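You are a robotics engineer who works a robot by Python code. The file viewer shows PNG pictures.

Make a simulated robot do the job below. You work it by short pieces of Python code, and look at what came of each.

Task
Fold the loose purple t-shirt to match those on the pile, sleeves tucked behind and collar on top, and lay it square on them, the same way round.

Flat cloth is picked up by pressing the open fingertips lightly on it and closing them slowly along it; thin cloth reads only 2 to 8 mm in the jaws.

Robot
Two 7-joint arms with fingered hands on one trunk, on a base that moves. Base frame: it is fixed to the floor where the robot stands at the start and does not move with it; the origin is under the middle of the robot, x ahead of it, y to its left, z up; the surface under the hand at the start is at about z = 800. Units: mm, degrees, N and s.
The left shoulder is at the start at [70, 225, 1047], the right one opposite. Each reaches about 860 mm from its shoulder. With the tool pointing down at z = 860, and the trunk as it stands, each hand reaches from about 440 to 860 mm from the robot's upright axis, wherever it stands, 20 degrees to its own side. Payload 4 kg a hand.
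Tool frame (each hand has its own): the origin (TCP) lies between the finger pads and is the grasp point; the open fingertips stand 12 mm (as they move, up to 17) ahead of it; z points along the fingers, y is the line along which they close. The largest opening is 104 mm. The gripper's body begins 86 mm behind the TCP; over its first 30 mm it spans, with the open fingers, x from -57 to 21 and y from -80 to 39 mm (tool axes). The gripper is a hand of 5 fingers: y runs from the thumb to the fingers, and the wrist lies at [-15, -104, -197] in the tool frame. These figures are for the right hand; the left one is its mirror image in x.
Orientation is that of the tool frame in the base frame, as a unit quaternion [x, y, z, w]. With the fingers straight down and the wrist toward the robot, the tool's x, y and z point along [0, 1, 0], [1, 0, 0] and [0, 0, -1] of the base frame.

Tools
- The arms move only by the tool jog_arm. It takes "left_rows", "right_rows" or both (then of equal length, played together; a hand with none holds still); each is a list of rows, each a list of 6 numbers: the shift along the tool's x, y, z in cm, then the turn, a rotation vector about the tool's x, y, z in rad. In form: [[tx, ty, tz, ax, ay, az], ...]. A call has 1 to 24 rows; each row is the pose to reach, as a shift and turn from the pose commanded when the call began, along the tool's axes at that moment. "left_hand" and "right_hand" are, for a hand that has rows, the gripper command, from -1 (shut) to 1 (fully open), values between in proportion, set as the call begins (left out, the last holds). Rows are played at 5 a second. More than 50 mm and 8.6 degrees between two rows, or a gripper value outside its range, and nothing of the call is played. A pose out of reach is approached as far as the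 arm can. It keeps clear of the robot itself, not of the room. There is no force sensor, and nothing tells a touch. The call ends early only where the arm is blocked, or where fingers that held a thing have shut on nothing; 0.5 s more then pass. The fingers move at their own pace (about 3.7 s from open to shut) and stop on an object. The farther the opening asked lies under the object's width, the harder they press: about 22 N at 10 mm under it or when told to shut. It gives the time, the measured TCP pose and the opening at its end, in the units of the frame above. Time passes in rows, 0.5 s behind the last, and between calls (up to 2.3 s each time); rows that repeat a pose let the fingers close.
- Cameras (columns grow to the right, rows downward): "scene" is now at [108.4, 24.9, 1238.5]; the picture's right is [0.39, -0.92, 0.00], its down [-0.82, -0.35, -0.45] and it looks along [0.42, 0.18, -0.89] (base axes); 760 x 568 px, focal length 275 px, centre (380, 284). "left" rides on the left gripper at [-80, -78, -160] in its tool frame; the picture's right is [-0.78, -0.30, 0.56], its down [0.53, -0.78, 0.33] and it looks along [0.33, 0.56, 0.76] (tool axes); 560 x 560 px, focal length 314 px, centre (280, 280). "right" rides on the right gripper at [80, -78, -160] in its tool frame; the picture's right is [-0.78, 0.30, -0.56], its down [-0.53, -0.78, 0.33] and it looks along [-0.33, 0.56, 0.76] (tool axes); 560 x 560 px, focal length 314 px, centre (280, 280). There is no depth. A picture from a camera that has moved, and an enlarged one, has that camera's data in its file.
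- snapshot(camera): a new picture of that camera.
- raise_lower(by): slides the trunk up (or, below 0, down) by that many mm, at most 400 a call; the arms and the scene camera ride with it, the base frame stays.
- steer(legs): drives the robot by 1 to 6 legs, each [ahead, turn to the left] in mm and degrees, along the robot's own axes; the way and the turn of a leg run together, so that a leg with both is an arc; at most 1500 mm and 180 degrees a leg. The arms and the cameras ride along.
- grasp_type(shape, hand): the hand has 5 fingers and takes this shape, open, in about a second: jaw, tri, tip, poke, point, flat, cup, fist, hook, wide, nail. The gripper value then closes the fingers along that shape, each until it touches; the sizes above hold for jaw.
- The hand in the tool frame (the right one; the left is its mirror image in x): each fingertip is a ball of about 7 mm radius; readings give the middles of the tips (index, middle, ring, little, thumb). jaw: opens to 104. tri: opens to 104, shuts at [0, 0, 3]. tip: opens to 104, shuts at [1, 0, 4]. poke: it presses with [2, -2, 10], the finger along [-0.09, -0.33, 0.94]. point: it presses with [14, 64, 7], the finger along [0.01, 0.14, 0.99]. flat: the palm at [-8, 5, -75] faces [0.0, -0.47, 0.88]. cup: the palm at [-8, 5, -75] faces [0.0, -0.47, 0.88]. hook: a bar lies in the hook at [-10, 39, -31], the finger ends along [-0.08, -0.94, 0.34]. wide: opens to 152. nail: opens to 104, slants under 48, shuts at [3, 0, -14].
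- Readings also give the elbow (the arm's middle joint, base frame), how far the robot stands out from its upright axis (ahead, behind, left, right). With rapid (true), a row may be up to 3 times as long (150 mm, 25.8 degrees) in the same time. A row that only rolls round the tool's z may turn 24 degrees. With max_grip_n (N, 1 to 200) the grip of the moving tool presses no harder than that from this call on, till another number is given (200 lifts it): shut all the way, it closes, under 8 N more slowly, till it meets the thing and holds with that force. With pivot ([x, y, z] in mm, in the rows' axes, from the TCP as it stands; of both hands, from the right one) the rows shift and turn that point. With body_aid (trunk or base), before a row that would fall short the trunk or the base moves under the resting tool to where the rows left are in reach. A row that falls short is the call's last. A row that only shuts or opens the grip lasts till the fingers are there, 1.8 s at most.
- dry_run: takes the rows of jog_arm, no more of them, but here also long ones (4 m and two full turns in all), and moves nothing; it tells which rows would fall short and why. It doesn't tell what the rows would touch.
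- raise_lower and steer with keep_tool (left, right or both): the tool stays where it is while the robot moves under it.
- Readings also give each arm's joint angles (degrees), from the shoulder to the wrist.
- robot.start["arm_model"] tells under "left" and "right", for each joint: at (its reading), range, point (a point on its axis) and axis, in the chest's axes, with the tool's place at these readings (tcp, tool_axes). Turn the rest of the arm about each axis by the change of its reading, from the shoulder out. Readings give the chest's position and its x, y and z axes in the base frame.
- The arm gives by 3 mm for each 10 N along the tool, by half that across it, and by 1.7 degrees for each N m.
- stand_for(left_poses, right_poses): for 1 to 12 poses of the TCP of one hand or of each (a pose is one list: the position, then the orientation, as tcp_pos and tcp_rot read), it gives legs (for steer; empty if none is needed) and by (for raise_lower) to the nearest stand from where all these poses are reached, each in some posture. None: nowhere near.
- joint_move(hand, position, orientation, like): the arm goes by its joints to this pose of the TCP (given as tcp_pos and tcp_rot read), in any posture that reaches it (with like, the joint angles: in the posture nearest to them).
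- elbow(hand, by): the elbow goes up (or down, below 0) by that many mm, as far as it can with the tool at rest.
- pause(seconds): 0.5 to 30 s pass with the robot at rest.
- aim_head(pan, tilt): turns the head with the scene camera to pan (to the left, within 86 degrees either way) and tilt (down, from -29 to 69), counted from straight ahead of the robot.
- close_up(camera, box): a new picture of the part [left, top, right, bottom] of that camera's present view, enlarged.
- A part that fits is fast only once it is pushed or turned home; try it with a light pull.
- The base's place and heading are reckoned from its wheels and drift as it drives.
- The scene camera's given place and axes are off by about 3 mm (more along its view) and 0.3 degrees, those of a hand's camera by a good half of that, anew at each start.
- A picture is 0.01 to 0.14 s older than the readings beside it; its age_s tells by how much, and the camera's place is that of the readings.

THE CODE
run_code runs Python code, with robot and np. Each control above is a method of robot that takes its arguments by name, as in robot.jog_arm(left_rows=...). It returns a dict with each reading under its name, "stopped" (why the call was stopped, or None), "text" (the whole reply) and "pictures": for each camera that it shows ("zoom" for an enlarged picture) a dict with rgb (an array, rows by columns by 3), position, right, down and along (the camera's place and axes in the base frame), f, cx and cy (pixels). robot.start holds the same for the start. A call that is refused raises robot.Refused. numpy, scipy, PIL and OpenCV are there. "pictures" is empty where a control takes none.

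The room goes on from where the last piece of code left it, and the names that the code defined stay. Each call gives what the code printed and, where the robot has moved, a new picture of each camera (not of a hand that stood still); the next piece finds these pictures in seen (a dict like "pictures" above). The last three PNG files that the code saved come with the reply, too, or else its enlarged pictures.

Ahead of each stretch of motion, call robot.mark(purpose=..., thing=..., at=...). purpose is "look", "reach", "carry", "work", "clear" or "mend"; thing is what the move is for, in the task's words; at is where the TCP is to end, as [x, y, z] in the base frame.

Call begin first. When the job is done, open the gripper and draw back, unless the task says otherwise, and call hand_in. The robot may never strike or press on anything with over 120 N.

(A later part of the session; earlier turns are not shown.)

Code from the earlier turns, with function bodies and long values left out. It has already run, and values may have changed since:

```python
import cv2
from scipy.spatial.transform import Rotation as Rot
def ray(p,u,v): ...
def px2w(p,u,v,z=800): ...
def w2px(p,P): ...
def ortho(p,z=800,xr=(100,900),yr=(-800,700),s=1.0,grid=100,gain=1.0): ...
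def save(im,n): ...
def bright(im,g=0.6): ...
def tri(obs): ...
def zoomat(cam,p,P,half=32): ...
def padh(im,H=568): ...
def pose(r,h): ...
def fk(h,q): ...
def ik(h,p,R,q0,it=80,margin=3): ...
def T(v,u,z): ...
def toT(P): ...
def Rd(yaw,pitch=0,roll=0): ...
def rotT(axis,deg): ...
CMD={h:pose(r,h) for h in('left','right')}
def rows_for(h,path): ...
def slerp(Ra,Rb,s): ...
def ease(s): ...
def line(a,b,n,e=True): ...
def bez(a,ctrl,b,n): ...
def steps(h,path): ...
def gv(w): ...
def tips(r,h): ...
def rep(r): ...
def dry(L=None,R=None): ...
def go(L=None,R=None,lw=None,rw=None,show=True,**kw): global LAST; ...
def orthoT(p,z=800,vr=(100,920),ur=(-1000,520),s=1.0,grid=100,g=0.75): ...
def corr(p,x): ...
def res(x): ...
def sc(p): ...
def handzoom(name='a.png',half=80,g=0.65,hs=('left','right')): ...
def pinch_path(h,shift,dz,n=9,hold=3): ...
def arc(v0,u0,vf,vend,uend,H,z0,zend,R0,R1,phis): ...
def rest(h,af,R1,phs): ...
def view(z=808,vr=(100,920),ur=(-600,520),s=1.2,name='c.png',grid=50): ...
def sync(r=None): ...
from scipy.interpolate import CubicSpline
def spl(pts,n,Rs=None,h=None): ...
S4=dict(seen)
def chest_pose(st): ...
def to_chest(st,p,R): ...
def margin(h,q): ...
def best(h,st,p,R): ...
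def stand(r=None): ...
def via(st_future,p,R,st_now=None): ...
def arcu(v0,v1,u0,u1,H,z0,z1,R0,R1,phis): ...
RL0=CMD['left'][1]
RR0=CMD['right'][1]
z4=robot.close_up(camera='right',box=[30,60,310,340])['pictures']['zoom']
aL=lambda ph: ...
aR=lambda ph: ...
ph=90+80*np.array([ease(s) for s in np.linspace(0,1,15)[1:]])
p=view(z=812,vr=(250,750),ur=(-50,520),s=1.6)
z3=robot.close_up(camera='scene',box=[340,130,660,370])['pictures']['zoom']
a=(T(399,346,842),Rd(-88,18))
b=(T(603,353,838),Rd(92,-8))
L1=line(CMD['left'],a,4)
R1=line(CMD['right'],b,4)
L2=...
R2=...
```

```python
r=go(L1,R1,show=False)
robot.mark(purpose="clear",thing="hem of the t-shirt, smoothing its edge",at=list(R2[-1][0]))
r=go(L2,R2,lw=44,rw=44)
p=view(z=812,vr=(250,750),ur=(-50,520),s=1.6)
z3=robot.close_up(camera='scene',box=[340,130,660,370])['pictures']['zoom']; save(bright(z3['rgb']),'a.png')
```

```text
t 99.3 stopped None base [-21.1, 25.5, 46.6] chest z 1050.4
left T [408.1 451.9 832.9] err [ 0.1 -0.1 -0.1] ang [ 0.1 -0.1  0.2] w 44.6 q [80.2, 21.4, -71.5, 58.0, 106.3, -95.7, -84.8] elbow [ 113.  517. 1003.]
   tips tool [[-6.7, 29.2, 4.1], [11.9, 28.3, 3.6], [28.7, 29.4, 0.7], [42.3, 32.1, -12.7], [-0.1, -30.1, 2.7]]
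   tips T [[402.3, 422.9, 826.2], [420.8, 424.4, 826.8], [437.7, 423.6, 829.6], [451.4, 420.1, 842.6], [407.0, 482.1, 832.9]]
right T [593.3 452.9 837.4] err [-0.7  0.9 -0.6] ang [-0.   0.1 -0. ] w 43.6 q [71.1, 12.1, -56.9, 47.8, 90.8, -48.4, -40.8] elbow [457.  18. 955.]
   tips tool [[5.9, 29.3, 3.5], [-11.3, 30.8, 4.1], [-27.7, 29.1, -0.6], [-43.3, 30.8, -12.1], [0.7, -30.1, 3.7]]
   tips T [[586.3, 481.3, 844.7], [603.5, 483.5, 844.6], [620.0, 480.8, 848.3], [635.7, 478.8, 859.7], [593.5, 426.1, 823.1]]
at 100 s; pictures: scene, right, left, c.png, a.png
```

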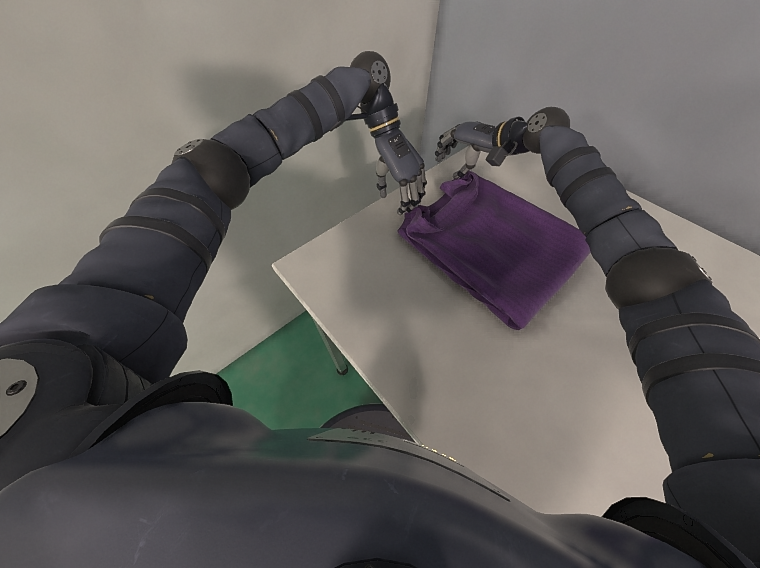

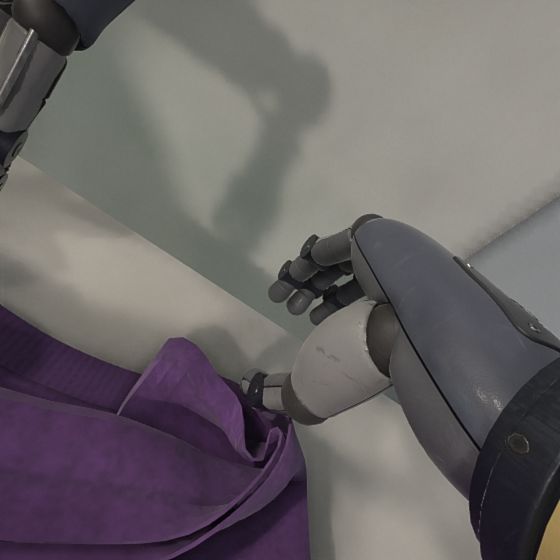

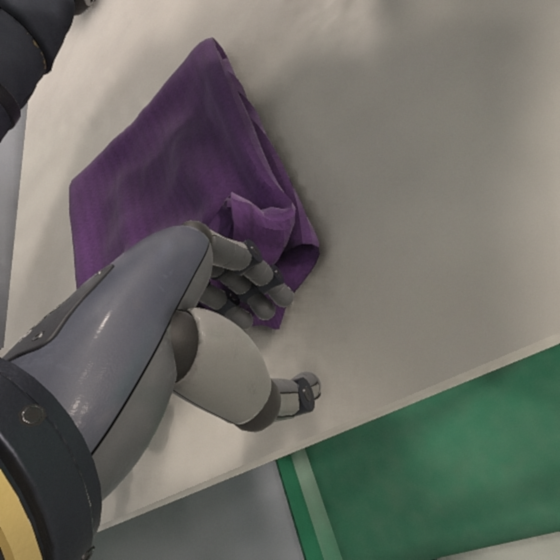

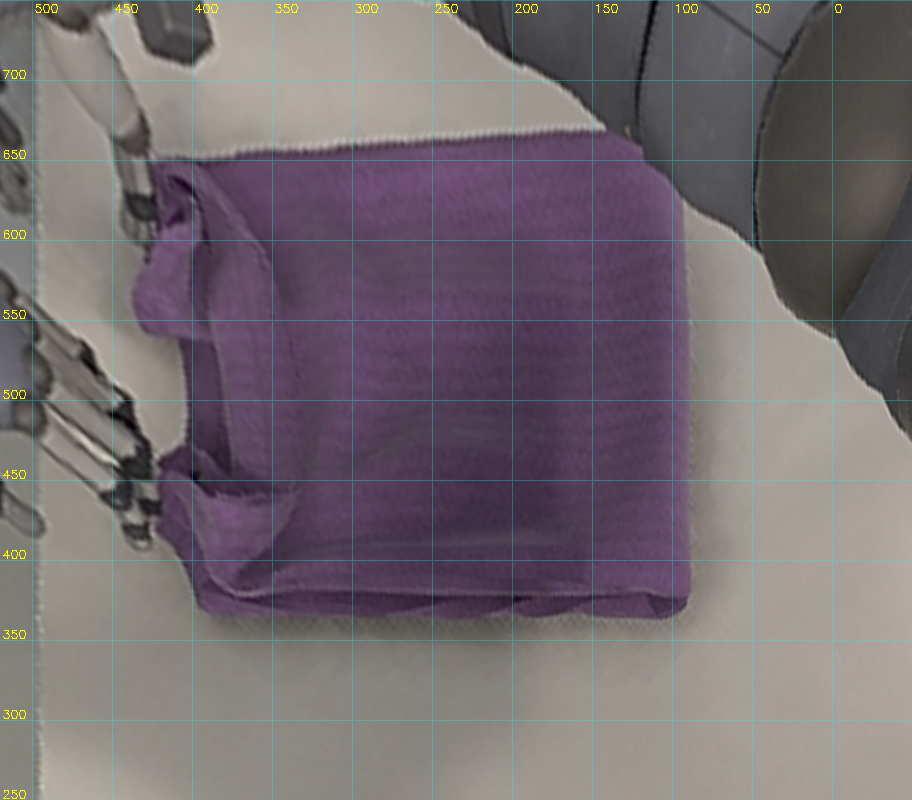

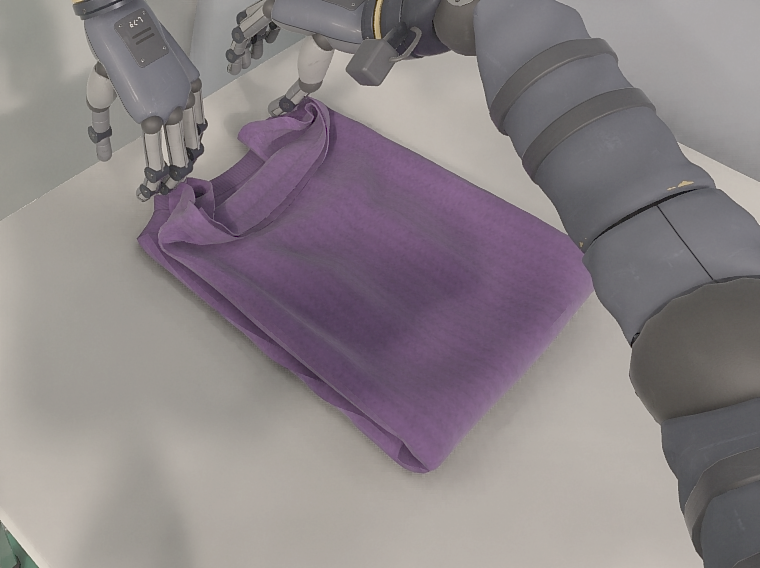

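```python
S9=dict(seen)
z1=robot.close_up(camera='scene',box=[385,160,505,250])['pictures']['zoom']; save(bright(z1['rgb'],0.55),'a.png')
z2=robot.close_up(camera='right',box=[0,250,320,560])['pictures']['zoom']; z3=robot.close_up(camera='left',box=[180,170,340,330])['pictures']['zoom']
save(np.hstack([bright(z3['rgb'],0.55),bright(z2['rgb'],0.55)]),'b.png')
```

```text
at 100 s; pictures: a.png, b.png
```

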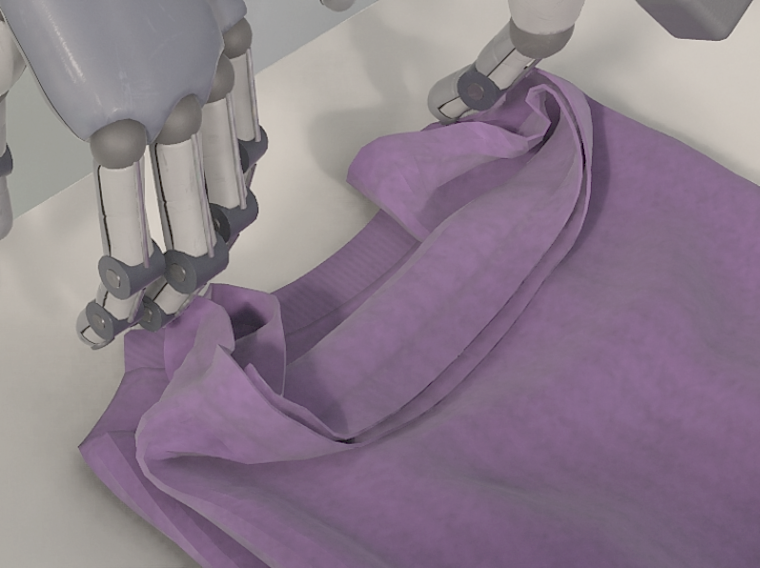

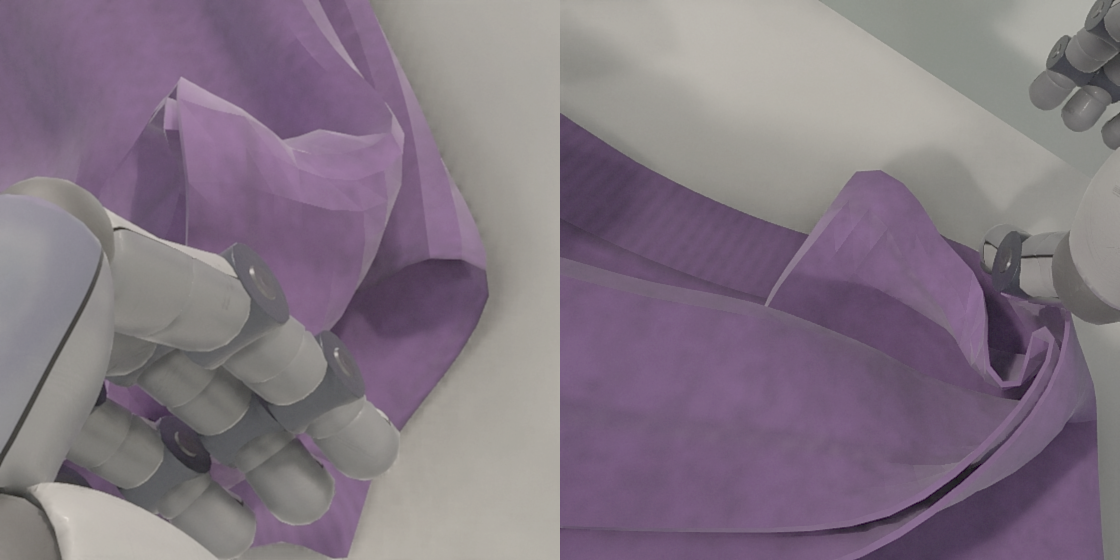

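```python
for n,a,zz,b in[('near corner',(350,443),z3,(181,78)),('side bend',(150,458),z3,(392,133)),('shoulder corner',(80,447),z3,(488,285)),('far flap tip',(352,172),z2,(310,172)),('flap base',(422,240),z2,(206,305)),('flap edge',(533,140),z2,(445,385)),('far corner',(537,72),z2,(505,320))]:
    X,e=tri([(sc(z1),*a),(zz,*b)]); print(n,np.round(toT(X),1),e)
# epipolar check of the cuff's free edge and crease in the middle
im=bright(z2['rgb'],0.55).copy()
for (u,v),col in[((440,378),(255,0,0)),((500,310),(0,255,0)),((370,292),(0,0,255)),((455,385),(255,255,0))]:
    for z in range(810,850,5):
        q=w2px(z2,px2w(sc(z1),u,v,z)); cv2.circle(im,(int(q[0]),int(q[1])),2,col,-1)
        if z%10==0: cv2.putText(im,str(z),(int(q[0])+3,int(q[1])-3),0,0.35,col,1)
    print([np.round(toT(px2w(sc(z1),u,v,z))) for z in(815,825,835)])
save(im,'a.png')
```

```text
near corner [412.7 322.1 838.5] [array([-11.5,  10.7]), array([-21.2,   1.7])]
side bend [372.3 366.4 828.5] [array([-1.7,  1.3]), array([-3.2,  0.3])]
shoulder corner [372.3 397.7 809.1] [array([-0.1,  0.1]), array([-0.1, -0.1])]
far flap tip [545.3 432.1 814.4] [array([-2.5, -5.5]), array([-4.6,  6.2])]
flap base [537.9 387.8 811.2] [array([1. , 0.9]), array([ 0.8, -2. ])]
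flap edge [606.5 392.6 817.6] [array([2.2, 1.8]), array([ 0.5, -4.2])]
far corner [605.4 400.3 844.7] [array([-0. , -0.1]), array([-0.2,  0.3])]
[array([485., 335., 815.]), array([476., 330., 825.]), array([466., 325., 835.])]
[array([527., 343., 815.]), array([517., 338., 825.]), array([506., 332., 835.])]
[array([499., 380., 815.]), array([489., 374., 825.]), array([479., 368., 835.])]
[array([486., 329., 815.]), array([477., 324., 825.]), array([467., 319., 835.])]
at 100 s; pictures: a.png
```

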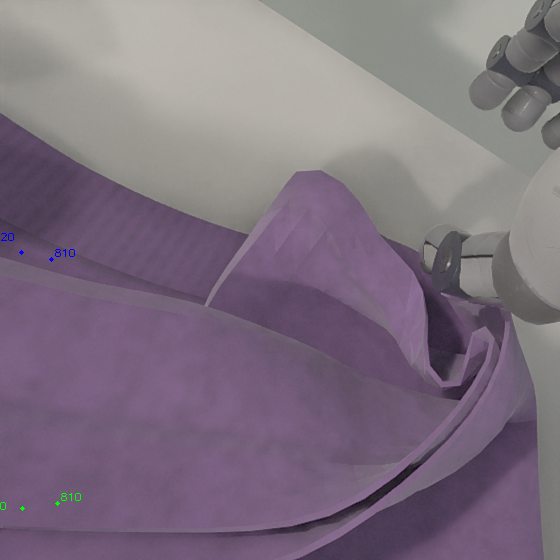

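```python
print(toT(z2['position']),toT(sc(z1)['position']))
for z in(815,822,829,836,843):
    print(z,'edge R',[np.round(toT(px2w(z2,u,v,z)))[:2] for u,v in[(10,528),(150,531),(300,520)]],'edge S',[np.round(toT(px2w(sc(z1),u,v,z)))[:2] for u,v in[(440,378),(500,310),(560,235)]])
    print('   crease R',[np.round(toT(px2w(z2,u,v,z)))[:2] for u,v in[(10,260),(110,282)]],'crease S',[np.round(toT(px2w(sc(z1),u,v,z)))[:2] for u,v in[(330,328),(370,290),(410,252)]])
save(np.hstack([orthoT(sc(z1),825,(340,670),(270,470),2.5,25),orthoT(S9['right'],825,(340,670),(270,470),2.5,25),orthoT(S9['left'],825,(340,670),(270,470),2.5,25)]),'c.png')
```

```text
[518.59032732 319.79450027 959.        ] [  72.0898651   109.48130903 1252.63926712]
815 edge R [array([527., 340.]), array([549., 345.]), array([577., 354.])] edge S [array([485., 335.]), array([527., 343.]), array([575., 354.])]
   crease R [array([498., 378.]), array([517., 382.])] crease S [array([474., 377.]), array([500., 381.]), array([526., 385.])]
822 edge R [array([527., 339.]), array([547., 344.]), array([574., 352.])] edge S [array([478., 331.]), array([520., 339.]), array([567., 350.])]
   crease R [array([499., 375.]), array([517., 379.])] crease S [array([468., 373.]), array([493., 376.]), array([519., 380.])]
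829 edge R [array([526., 338.]), array([546., 343.]), array([571., 350.])] edge S [array([472., 328.]), array([513., 336.]), array([559., 346.])]
   crease R [array([500., 372.]), array([517., 376.])] crease S [array([461., 368.]), array([486., 372.]), array([511., 376.])]
836 edge R [array([526., 337.]), array([544., 341.]), array([569., 349.])] edge S [array([465., 324.]), array([505., 332.]), array([551., 342.])]
   crease R [array([501., 369.]), array([517., 373.])] crease S [array([455., 364.]), array([479., 368.]), array([504., 371.])]
843 edge R [array([525., 336.]), array([543., 340.]), array([566., 347.])] edge S [array([459., 321.]), array([498., 328.]), array([543., 338.])]
   crease R [array([502., 366.]), array([517., 370.])] crease S [array([449., 360.]), array([472., 363.]), array([497., 367.])]
at 100 s; pictures: c.png
```

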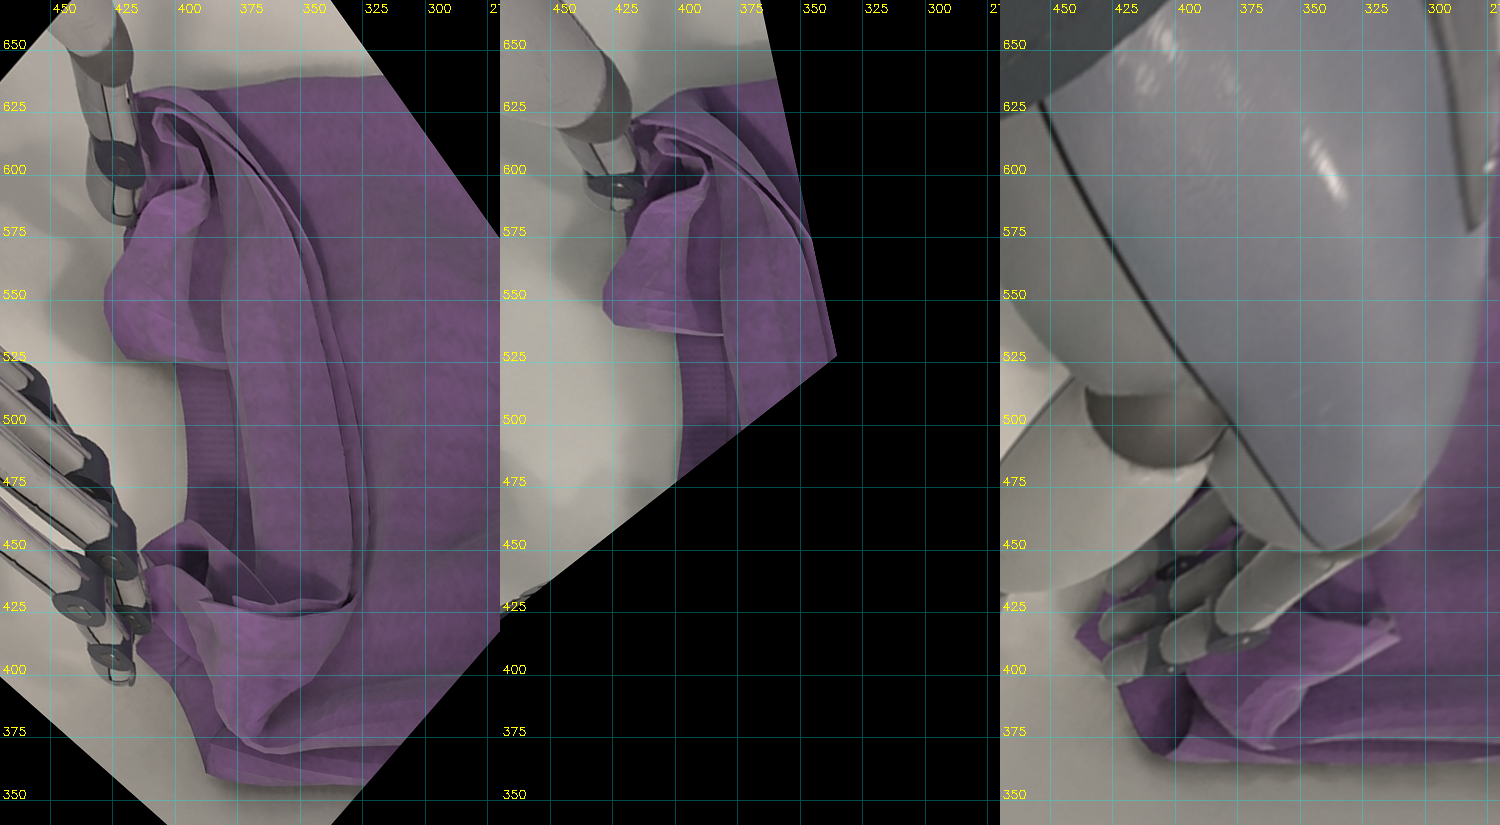

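```python
Rs=Rd(-3,-1.5)
s0=(T(467,290,825),Rs); s1=(T(467,446,823),Rs)
L=bez(CMD['left'],[T(412,452,905),T(455,275,925),T(467,283,865)],s0,14)+line(s0,s1,10,False)
wR=(T(655,345,900),Rd(80,8)); R=bez(CMD['right'],[T(600,455,900)],wR,8); R+=[wR]*16
dry(L,R)
for k in range(0,14,2): print(np.round(toT(L[k][0])))
```

```text
L steps [27.5  7.6]
R steps [25.9  2.7]
every row is in reach
[409. 450. 845.]
[416. 429. 872.]
[429. 384. 891.]
[445. 333. 893.]
[458. 300. 877.]
[465. 288. 853.]
[467. 289. 832.]
at 100 s; pictures: scene
```

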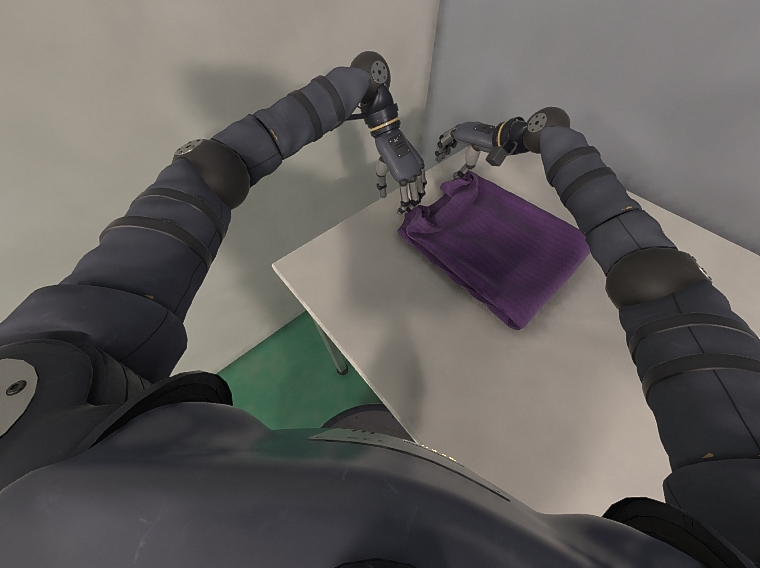

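```python
robot.mark(purpose="work",thing="smooth the hem flat over the shoulders",at=list(s1[0]))
r=go(L,R,lw=104,rw=60)
p=view(z=815,vr=(250,750),ur=(-50,520),s=1.6)
z1=robot.close_up(camera='scene',box=[365,140,545,275])['pictures']['zoom']; save(bright(z1['rgb'],0.55),'a.png')
```

```text
t 105.7 stopped None base [-21.1, 25.6, 46.6] chest z 1050.9
left T [467.  446.4 822.4] err [-0.   0.4 -0.6] ang [-0.1 -0.1 -0. ] w 103.6 q [80.5, 30.7, -80.6, 84.6, 71.1, -59.4, 18.0] elbow [  69.  545. 1006.]
   tips tool [[-5.9, 58.3, 3.8], [10.9, 59.2, 3.7], [27.5, 60.0, -0.3], [43.7, 56.8, -19.8], [0.1, -59.1, 2.5]]
   tips T [[524.8, 437.4, 817.2], [526.6, 454.1, 817.2], [528.3, 470.7, 821.2], [526.4, 487.1, 840.7], [407.9, 449.5, 821.3]]
right T [654.7 345.7 899.5] err [-0.3  0.7 -0.5] ang [-0.  -0.1 -0.1] w 61.1 q [81.2, 25.5, -64.2, 57.8, 85.0, -60.9, -19.4] elbow [ 491.  -46. 1013.]
   tips tool [[5.7, 37.3, 4.4], [-10.8, 36.6, 4.1], [-28.8, 37.2, -0.1], [-42.8, 38.5, -11.4], [0.4, -38.1, 2.8]]
   tips T [[655.6, 383.7, 900.3], [671.7, 380.1, 900.6], [689.4, 377.0, 904.9], [703.1, 374.3, 916.3], [647.9, 309.0, 891.4]]
at 106 s; pictures: scene, right, left, c.png, a.png
```

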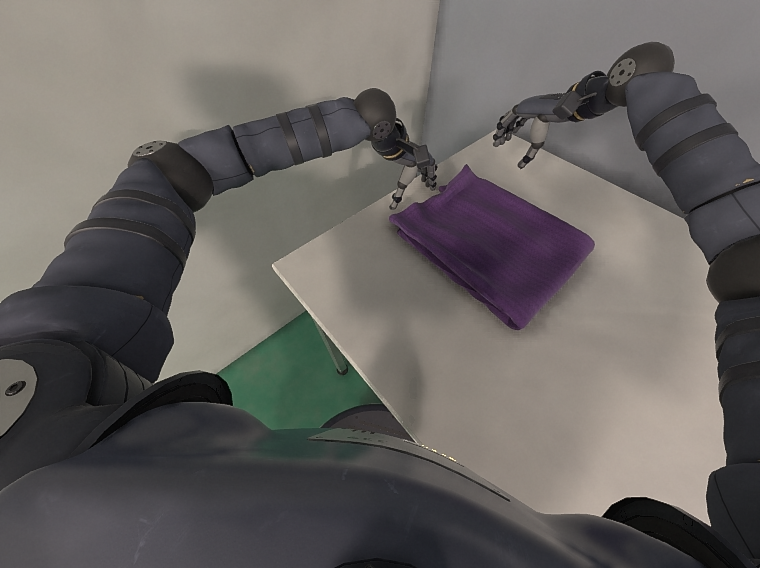

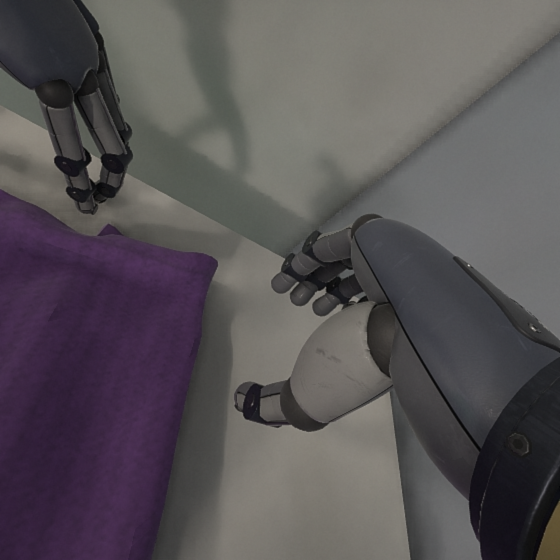

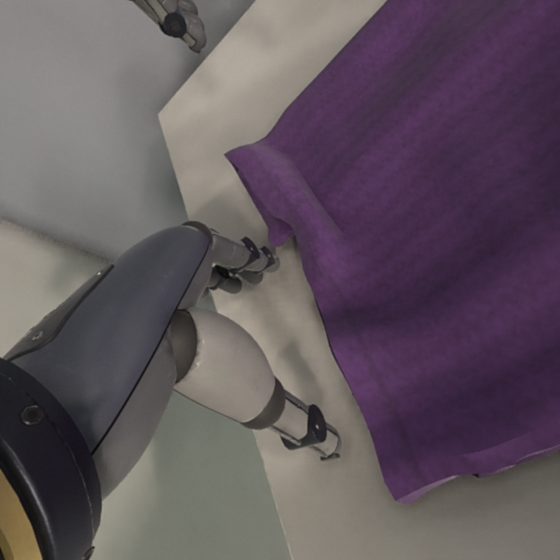

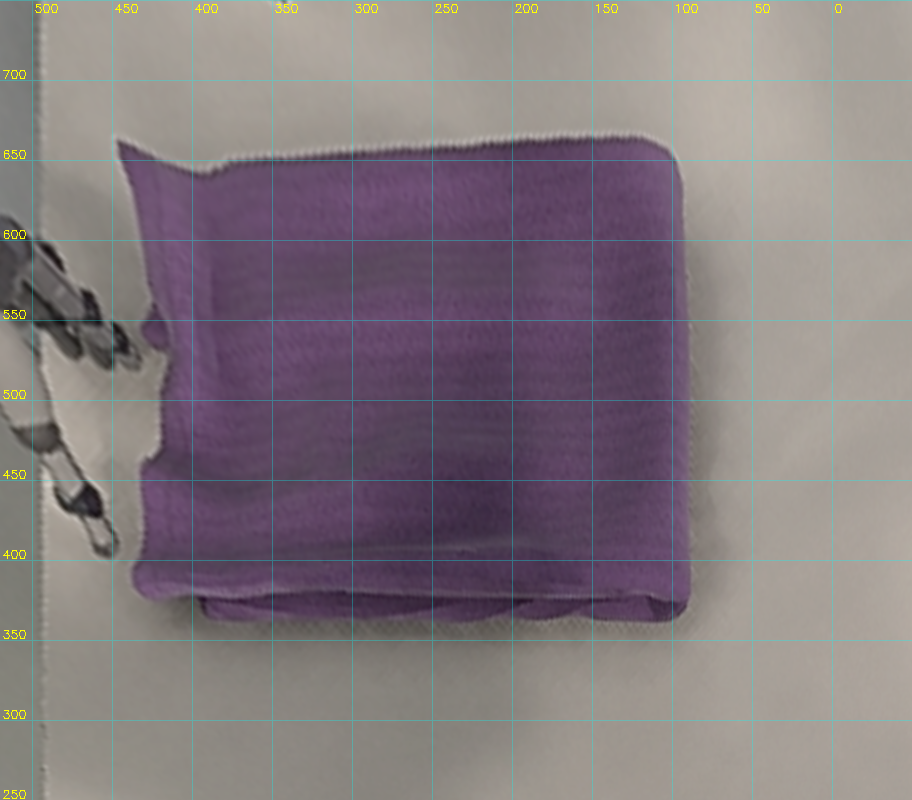

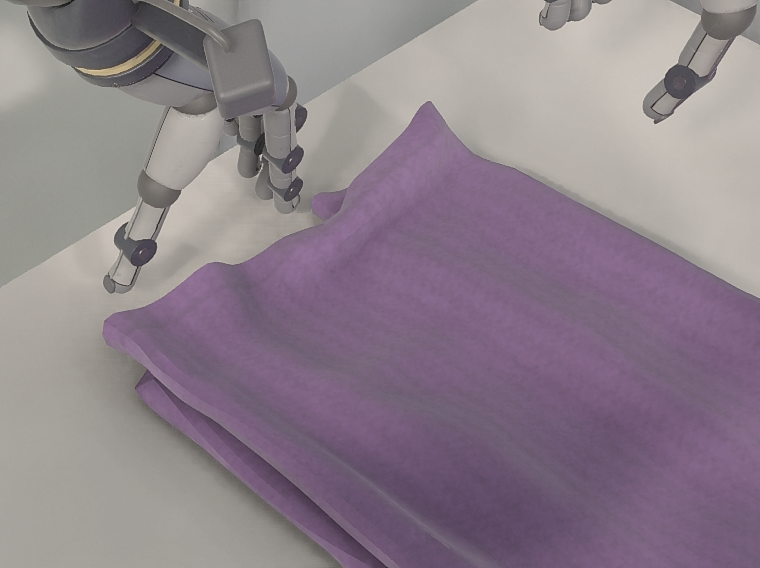

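```python
RgL=Rd(87,1.5,-5); RgR=Rd(97,1.5,5)
pL=T(399,361,850); pR=T(604,365,850)
print('cams',np.round(toT(pL+RgL@np.array([-80,-78,-160]))),np.round(toT(pR+RgR@np.array([80,-78,-160]))))
L=bez(CMD['left'],[T(465,450,890),T(400,365,900)],(pL,RgL),16); R=bez(CMD['right'],[T(640,360,885)],(pR,RgR),16)
dry(L+[(T(399,361,817),RgL),(T(399,335,817),RgL)],R+[(T(604,365,817),RgR),(T(604,339,817),RgR)])
st=stand()
for dz in(0,80,150):
    s=(st[0],st[1],st[2],dz)
    print(dz,[(best('left',s,T(399,u,z),RgL)[0],best('right',s,T(604,u,z),RgR)[0]) for u,z in[(361,850),(335,817),(290,920),(200,1010),(120,1060)]])
```

```text
cams [ 460.  275. 1014.] [ 549.  275. 1014.]
L steps [33.  7.]
R steps [33.   1.5]
every row is in reach
0 [(12, 12), (12, 12), (12, 12), (1, 12), (1, 12)]
80 [(12, 12), (12, 12), (12, 12), (1, 12), (-2, 12)]
150 [(12, 12), (12, 12), (12, 12), (1, 12), (-5, 12)]
at 106 s; pictures: scene
```

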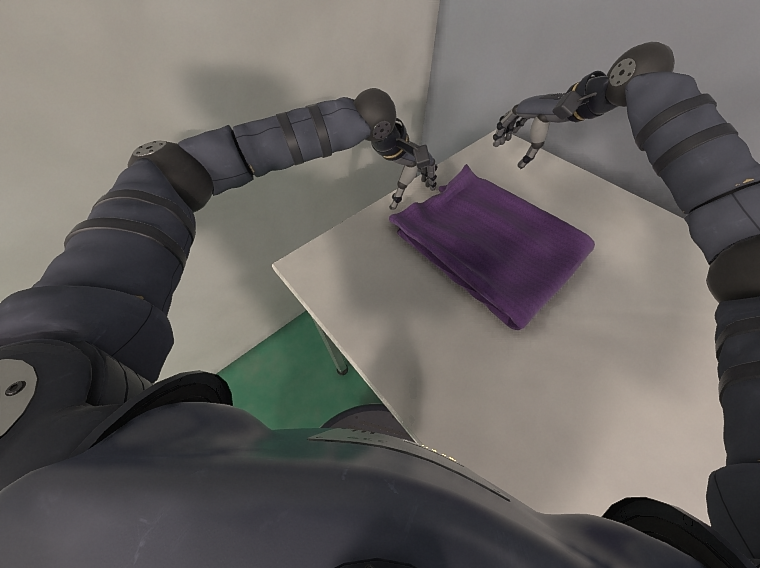

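```python
robot.mark(purpose="reach",thing="shoulder corners of the folded t-shirt",at=list(T(604,365,817)))
r=go(L,R,lw=60,rw=60)
S10=dict(seen)
Sn={h:robot.snapshot(camera=h)['pictures'][h] for h in('left','right')}
save(np.hstack([orthoT(Sn[h],815,(330,690),(230,480),2.2,50) for h in('left','right')]),'c.png')
```

```text
t 109.5 stopped None base [-21.1, 25.5, 46.6] chest z 1049.4
left T [398.5 360.9 849.6] err [-0.5 -0.1 -0.4] ang [-0.1  0.2 -0.2] w 60.7 q [96.6, 12.0, -98.7, 98.9, 66.3, -108.0, 137.7] elbow [ 155.  480. 1084.]
   tips tool [[-6.1, 37.1, 3.9], [11.0, 36.7, 4.0], [28.5, 38.2, 0.0], [42.3, 40.1, -11.7], [0.3, -38.3, 3.7]]
   tips T [[406.8, 397.7, 847.3], [389.8, 398.2, 845.7], [372.1, 400.5, 848.3], [357.4, 402.9, 858.8], [396.7, 322.8, 844.8]]
right T [603.8 366.1 850.1] err [-0.2  1.1  0.1] ang [ 0.1  0.2 -0.1] w 61.1 q [80.3, 15.4, -63.9, 43.4, 94.2, -71.5, -39.3] elbow [ 474.    9. 1004.]
   tips tool [[5.7, 37.3, 4.4], [-10.8, 36.6, 4.1], [-28.8, 37.2, -0.1], [-42.8, 38.5, -11.4], [0.4, -38.1, 2.8]]
   tips T [[593.2, 402.5, 847.2], [609.6, 403.8, 846.0], [627.7, 406.6, 848.5], [642.4, 409.5, 858.5], [607.9, 328.3, 846.4]]
at 110 s; pictures: scene, right, left, c.png
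```

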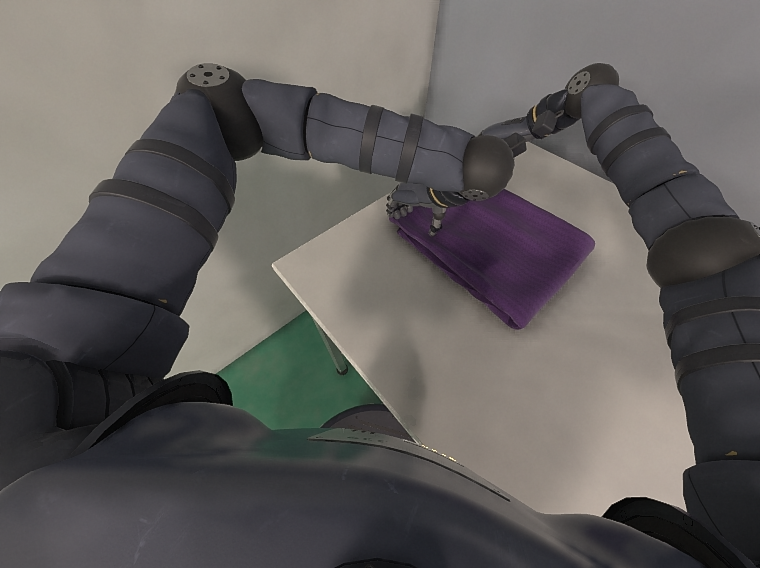

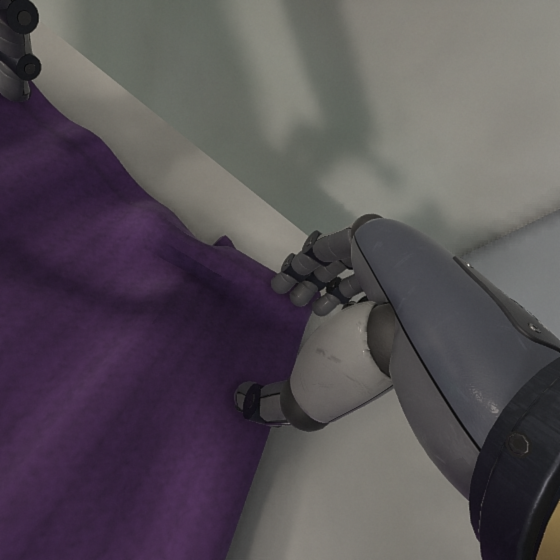

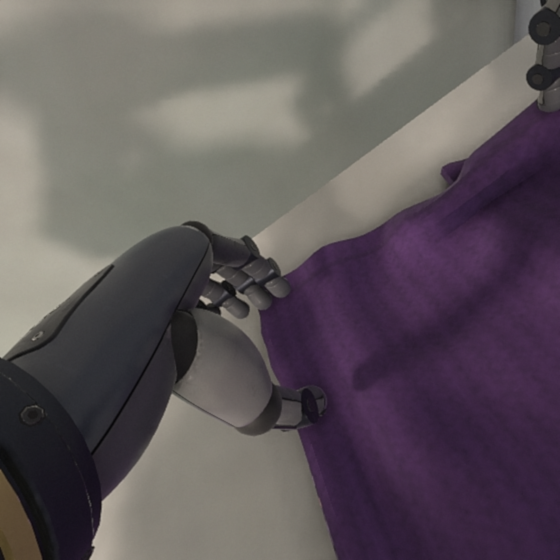

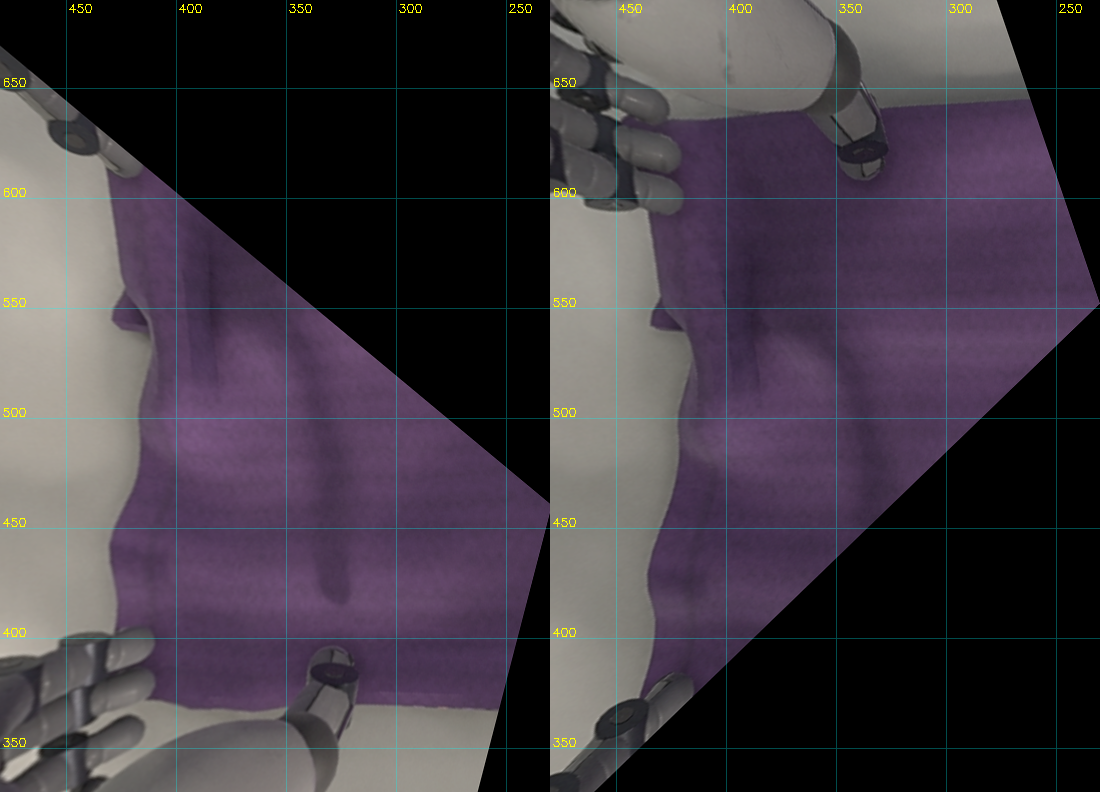

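```python
eL=(T(402,359,817),RgL); eR=(T(603,363,817),RgR)
r=go(line(CMD['left'],eL,5),line(CMD['right'],eR,5))
hz=handzoom('b.png',half=110)
```

```text
t 110.9 stopped None base [-21.1, 25.6, 46.6] chest z 1051.1
left T [401.4 358.7 819.5] err [-0.6 -0.3  2.5] ang [ 0.  -0.1 -0.2] w 60.1 q [95.9, 10.5, -103.5, 97.7, 65.7, -103.5, 140.0] elbow [ 160.  475. 1080.]
   tips tool [[-6.1, 37.1, 3.9], [11.0, 36.7, 4.0], [28.5, 38.2, 0.0], [42.3, 40.1, -11.7], [0.3, -38.3, 3.7]]
   tips T [[409.6, 395.5, 817.1], [392.6, 396.0, 815.5], [374.9, 398.3, 818.0], [360.2, 400.7, 828.4], [399.5, 320.5, 814.8]]
right T [602.1 363.4 820.1] err [-0.9  0.4  3.1] ang [ 0.1 -0.  -0.1] w 60.7 q [77.1, 15.8, -63.9, 44.0, 93.4, -69.0, -40.7] elbow [472.   5. 988.]
   tips tool [[5.7, 37.3, 4.4], [-10.8, 36.6, 4.1], [-28.8, 37.2, -0.1], [-42.8, 38.5, -11.4], [-1.0, -36.8, 3.0]]
   tips T [[591.5, 399.7, 817.1], [607.9, 401.1, 816.0], [626.0, 403.9, 818.6], [640.7, 406.8, 828.7], [607.4, 327.1, 816.1]]
at 112 s; pictures: scene, right, left, b.png
```

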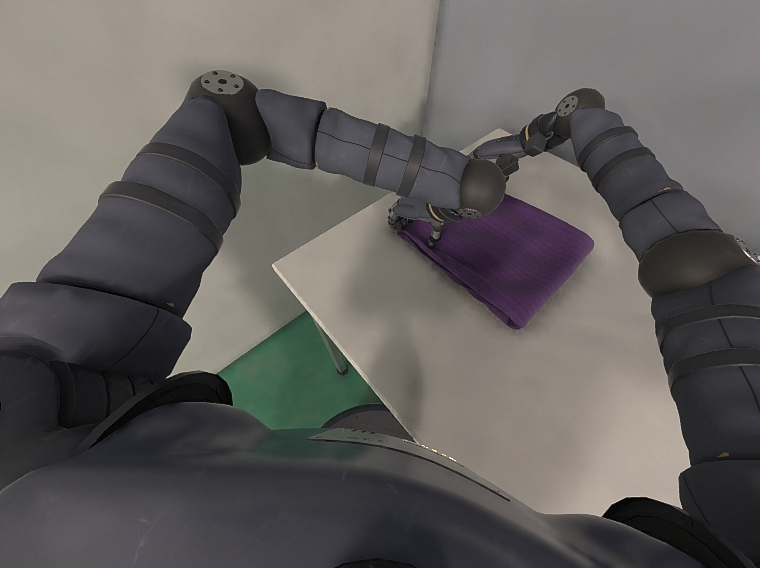

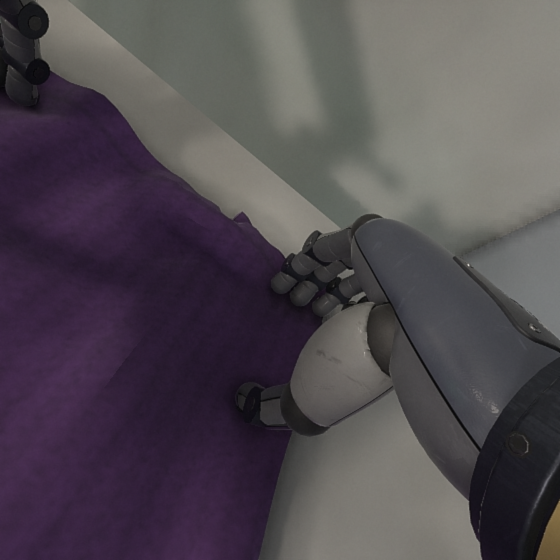

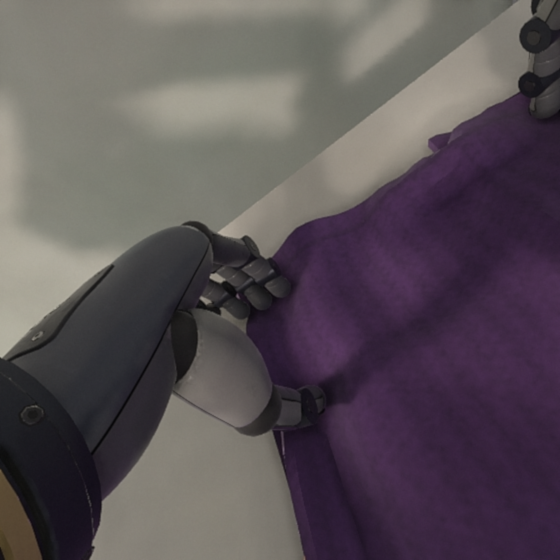

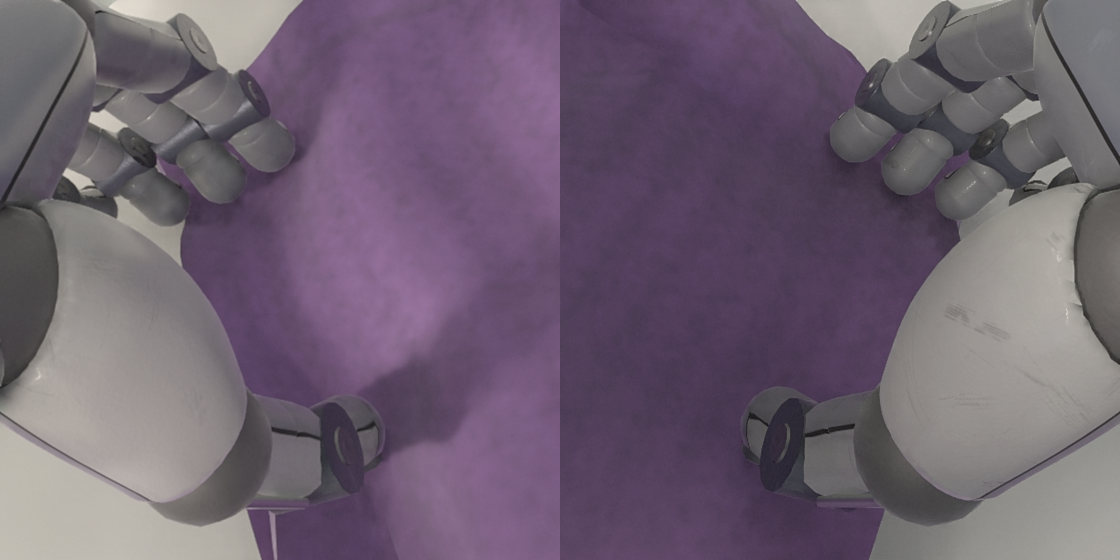

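```python
robot.mark(purpose="work",thing="pinch all layers of the folded t-shirt",at=list(T(605,338,817)))
r=go(pinch_path('left',-25,-0.5,11,4),pinch_path('right',-25,-0.5,11,4),lw=0,rw=0)
hz=handzoom('b.png',half=110)
z1=robot.close_up(camera='scene',box=[375,170,505,270])['pictures']['zoom']; save(bright(z1['rgb'],0.55),'a.png')
```

```text
t 116.2 stopped None base [-21.1, 25.6, 46.6] chest z 1050.9
left T [401.4 334.1 820. ] err [0.7 0.  4.2] ang [-0.1 -0.3 -0. ] w 2.6 q [95.2, 7.6, -102.5, 97.7, 66.3, -105.4, 142.6] elbow [ 172.  463. 1077.]
   tips tool [[-3.0, 9.9, 4.9], [11.2, 7.9, 4.1], [28.1, 4.0, 0.5], [42.6, 3.6, -12.0], [-1.7, -14.2, 2.6]]
   tips T [[405.4, 343.9, 815.7], [391.1, 342.6, 815.1], [373.8, 339.6, 817.0], [358.1, 339.7, 828.1], [402.6, 319.8, 817.2]]
right T [603.9 340.8 821.3] err [-2.1  2.6  5.5] ang [-0.3  0.1 -0.2] w 0.7 q [75.5, 20.5, -63.1, 50.5, 93.4, -69.4, -39.1] elbow [480. -22. 981.]
   tips tool [[4.8, 4.3, 4.5], [-11.6, 4.2, 4.8], [-26.6, 2.0, 0.6], [-41.9, 1.9, -12.8], [2.2, -18.9, 3.5]]
   tips T [[598.3, 344.5, 817.4], [614.4, 346.5, 815.6], [629.9, 346.1, 818.4], [646.3, 347.7, 830.4], [603.8, 321.8, 817.4]]
at 118 s; pictures: scene, right, left, b.png, a.png
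```

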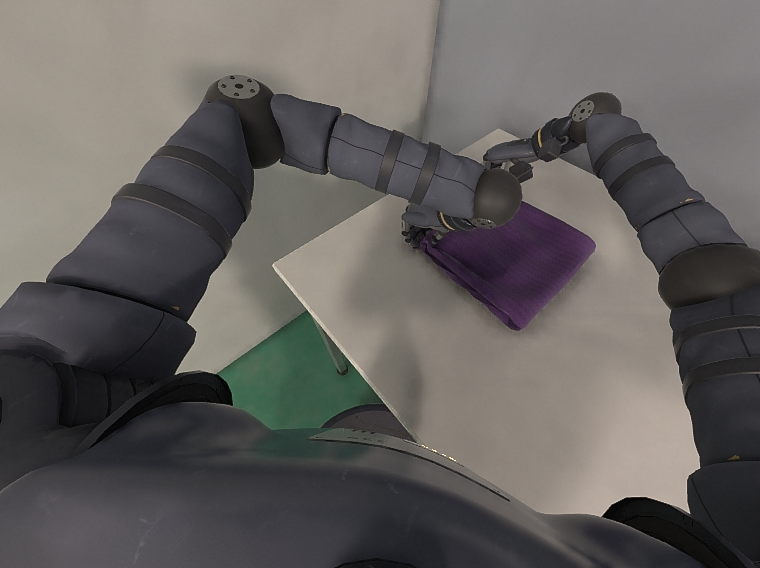

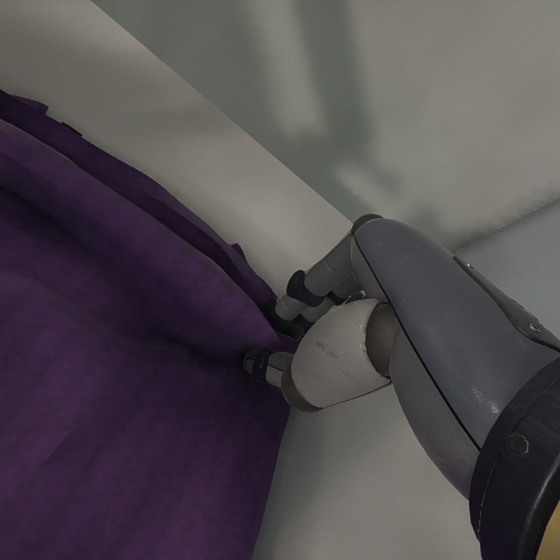

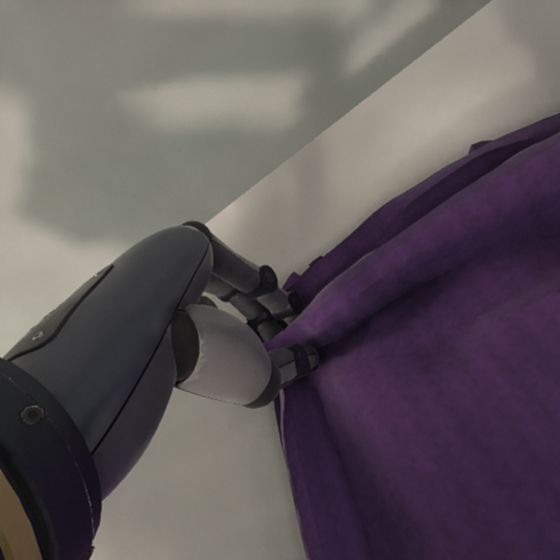

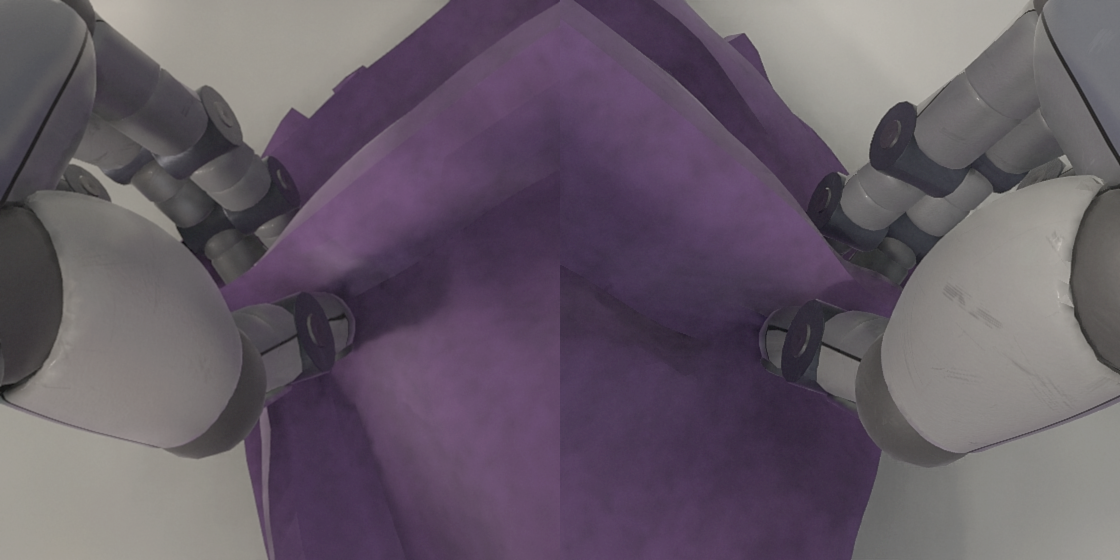

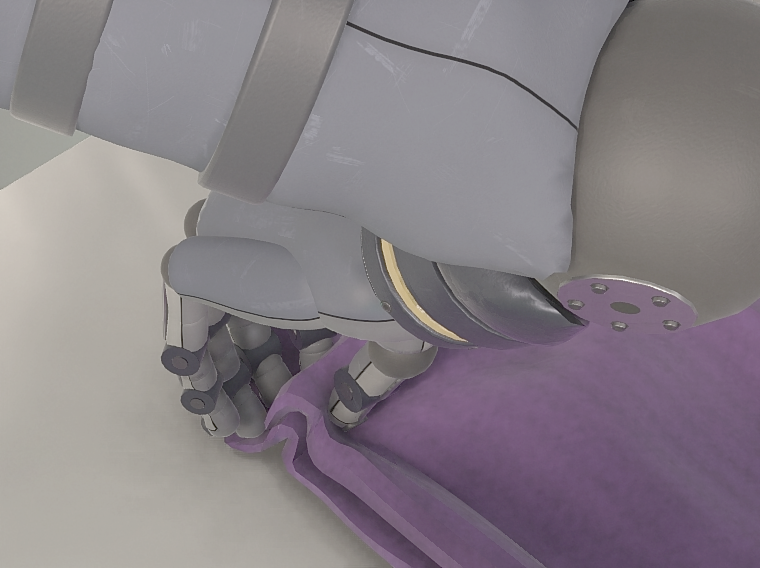

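```python
sync()
def both(mid,yaw,dz_pitch=0,sep=None):
    # rigid placement of both hands: mid = (v,u,z) of the midpoint, yaw = T-yaw of the pair, pitch about the line between the hands
    Rz=rotT([0,0,1],yaw-G['yaw']); ax=Rz@G['ax']; Rp=Rot.from_rotvec(ax*np.radians(-dz_pitch)).as_matrix()
    m=T(*mid); return [(m+Rp@Rz@G[h][0],Rp@Rz@G[h][1]) for h in('left','right')]
mid0=(CMD['left'][0]+CMD['right'][0])/2; axl=CMD['left'][0]-CMD['right'][0]; axl[2]=0; SEP=np.linalg.norm(axl); axl/=SEP
yaw0=np.degrees(np.arctan2(toT(axl)[1],toT(axl)[0]))-90
G={'yaw':yaw0,'ax':axl,'left':(axl*SEP/2,CMD['left'][1]),'right':(-axl*SEP/2,CMD['right'][1])}
print(toT(mid0),yaw0%360,SEP); yaw0%=360; G['yaw']=yaw0
def pair(keys,n):
    keys=np.array(keys,float); t=np.arange(len(keys)); cs=CubicSpline(t,keys,bc_type='natural')
    ks=[cs(ease(s)*t[-1]) for s in np.linspace(0,1,n+1)[1:]]
    P=[both(k[:3],k[3],k[4]) for k in ks]; return [a for a,b in P],[b for a,b in P]
m0=toT(mid0)
L,R=pair([(*m0,yaw0,0),(m0[0],330,875,yaw0,-2),(m0[0],305,930,yaw0,-4)],8); dry(L,R)
robot.mark(purpose="carry",thing="folded t-shirt to the pile",at=list(T(372,-645,885)))
r=go(L,R)
hz=handzoom('b.png',half=130)
z1=robot.close_up(camera='scene',box=[375,150,615,330])['pictures']['zoom']; save(bright(z1['rgb'],0.55),'a.png')
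```

```text
[502.69259104 337.40087642 820.65      ] 91.89531591781696 202.61897739353043
L steps [18.   0.6]
R steps [18.   0.6]
every row is in reach
t 123.6 stopped None base [-21.1, 25.6, 46.6] chest z 1050.4
left T [401.6 301.8 925.2] err [ 0.1  0.2 -4.8] ang [-0.1  0.4 -0. ] w 0.0 q [112.8, 5.1, -101.2, 96.2, 86.1, -103.0, 140.6] elbow [ 161.  437. 1175.]
   tips tool [[-11.2, 5.6, 5.2], [9.8, 6.7, 4.3], [28.0, 1.0, 0.2], [43.4, 2.5, -12.8], [-5.8, -14.6, 4.3]]
   tips T [[413.5, 306.7, 920.8], [392.6, 308.8, 919.8], [373.8, 304.1, 922.4], [357.4, 306.9, 933.9], [407.0, 286.8, 922.0]]
right T [605.6 306.5 924.3] err [ 1.7 -1.9 -5.7] ang [0.5 0.1 0.2] w 0.0 q [85.5, 23.7, -62.7, 54.4, 94.4, -81.9, -31.8] elbow [ 491.  -36. 1035.]
   tips tool [[7.1, 3.7, 4.3], [-11.0, 2.9, 6.1], [-28.6, 0.8, 1.7], [-41.9, 1.9, -12.8], [2.2, -18.9, 3.5]]
   tips T [[597.7, 309.1, 920.5], [615.6, 310.3, 917.0], [633.6, 310.6, 919.8], [647.9, 314.1, 932.9], [605.4, 287.3, 921.9]]
at 124 s; pictures: scene, right, left, b.png, a.png
```

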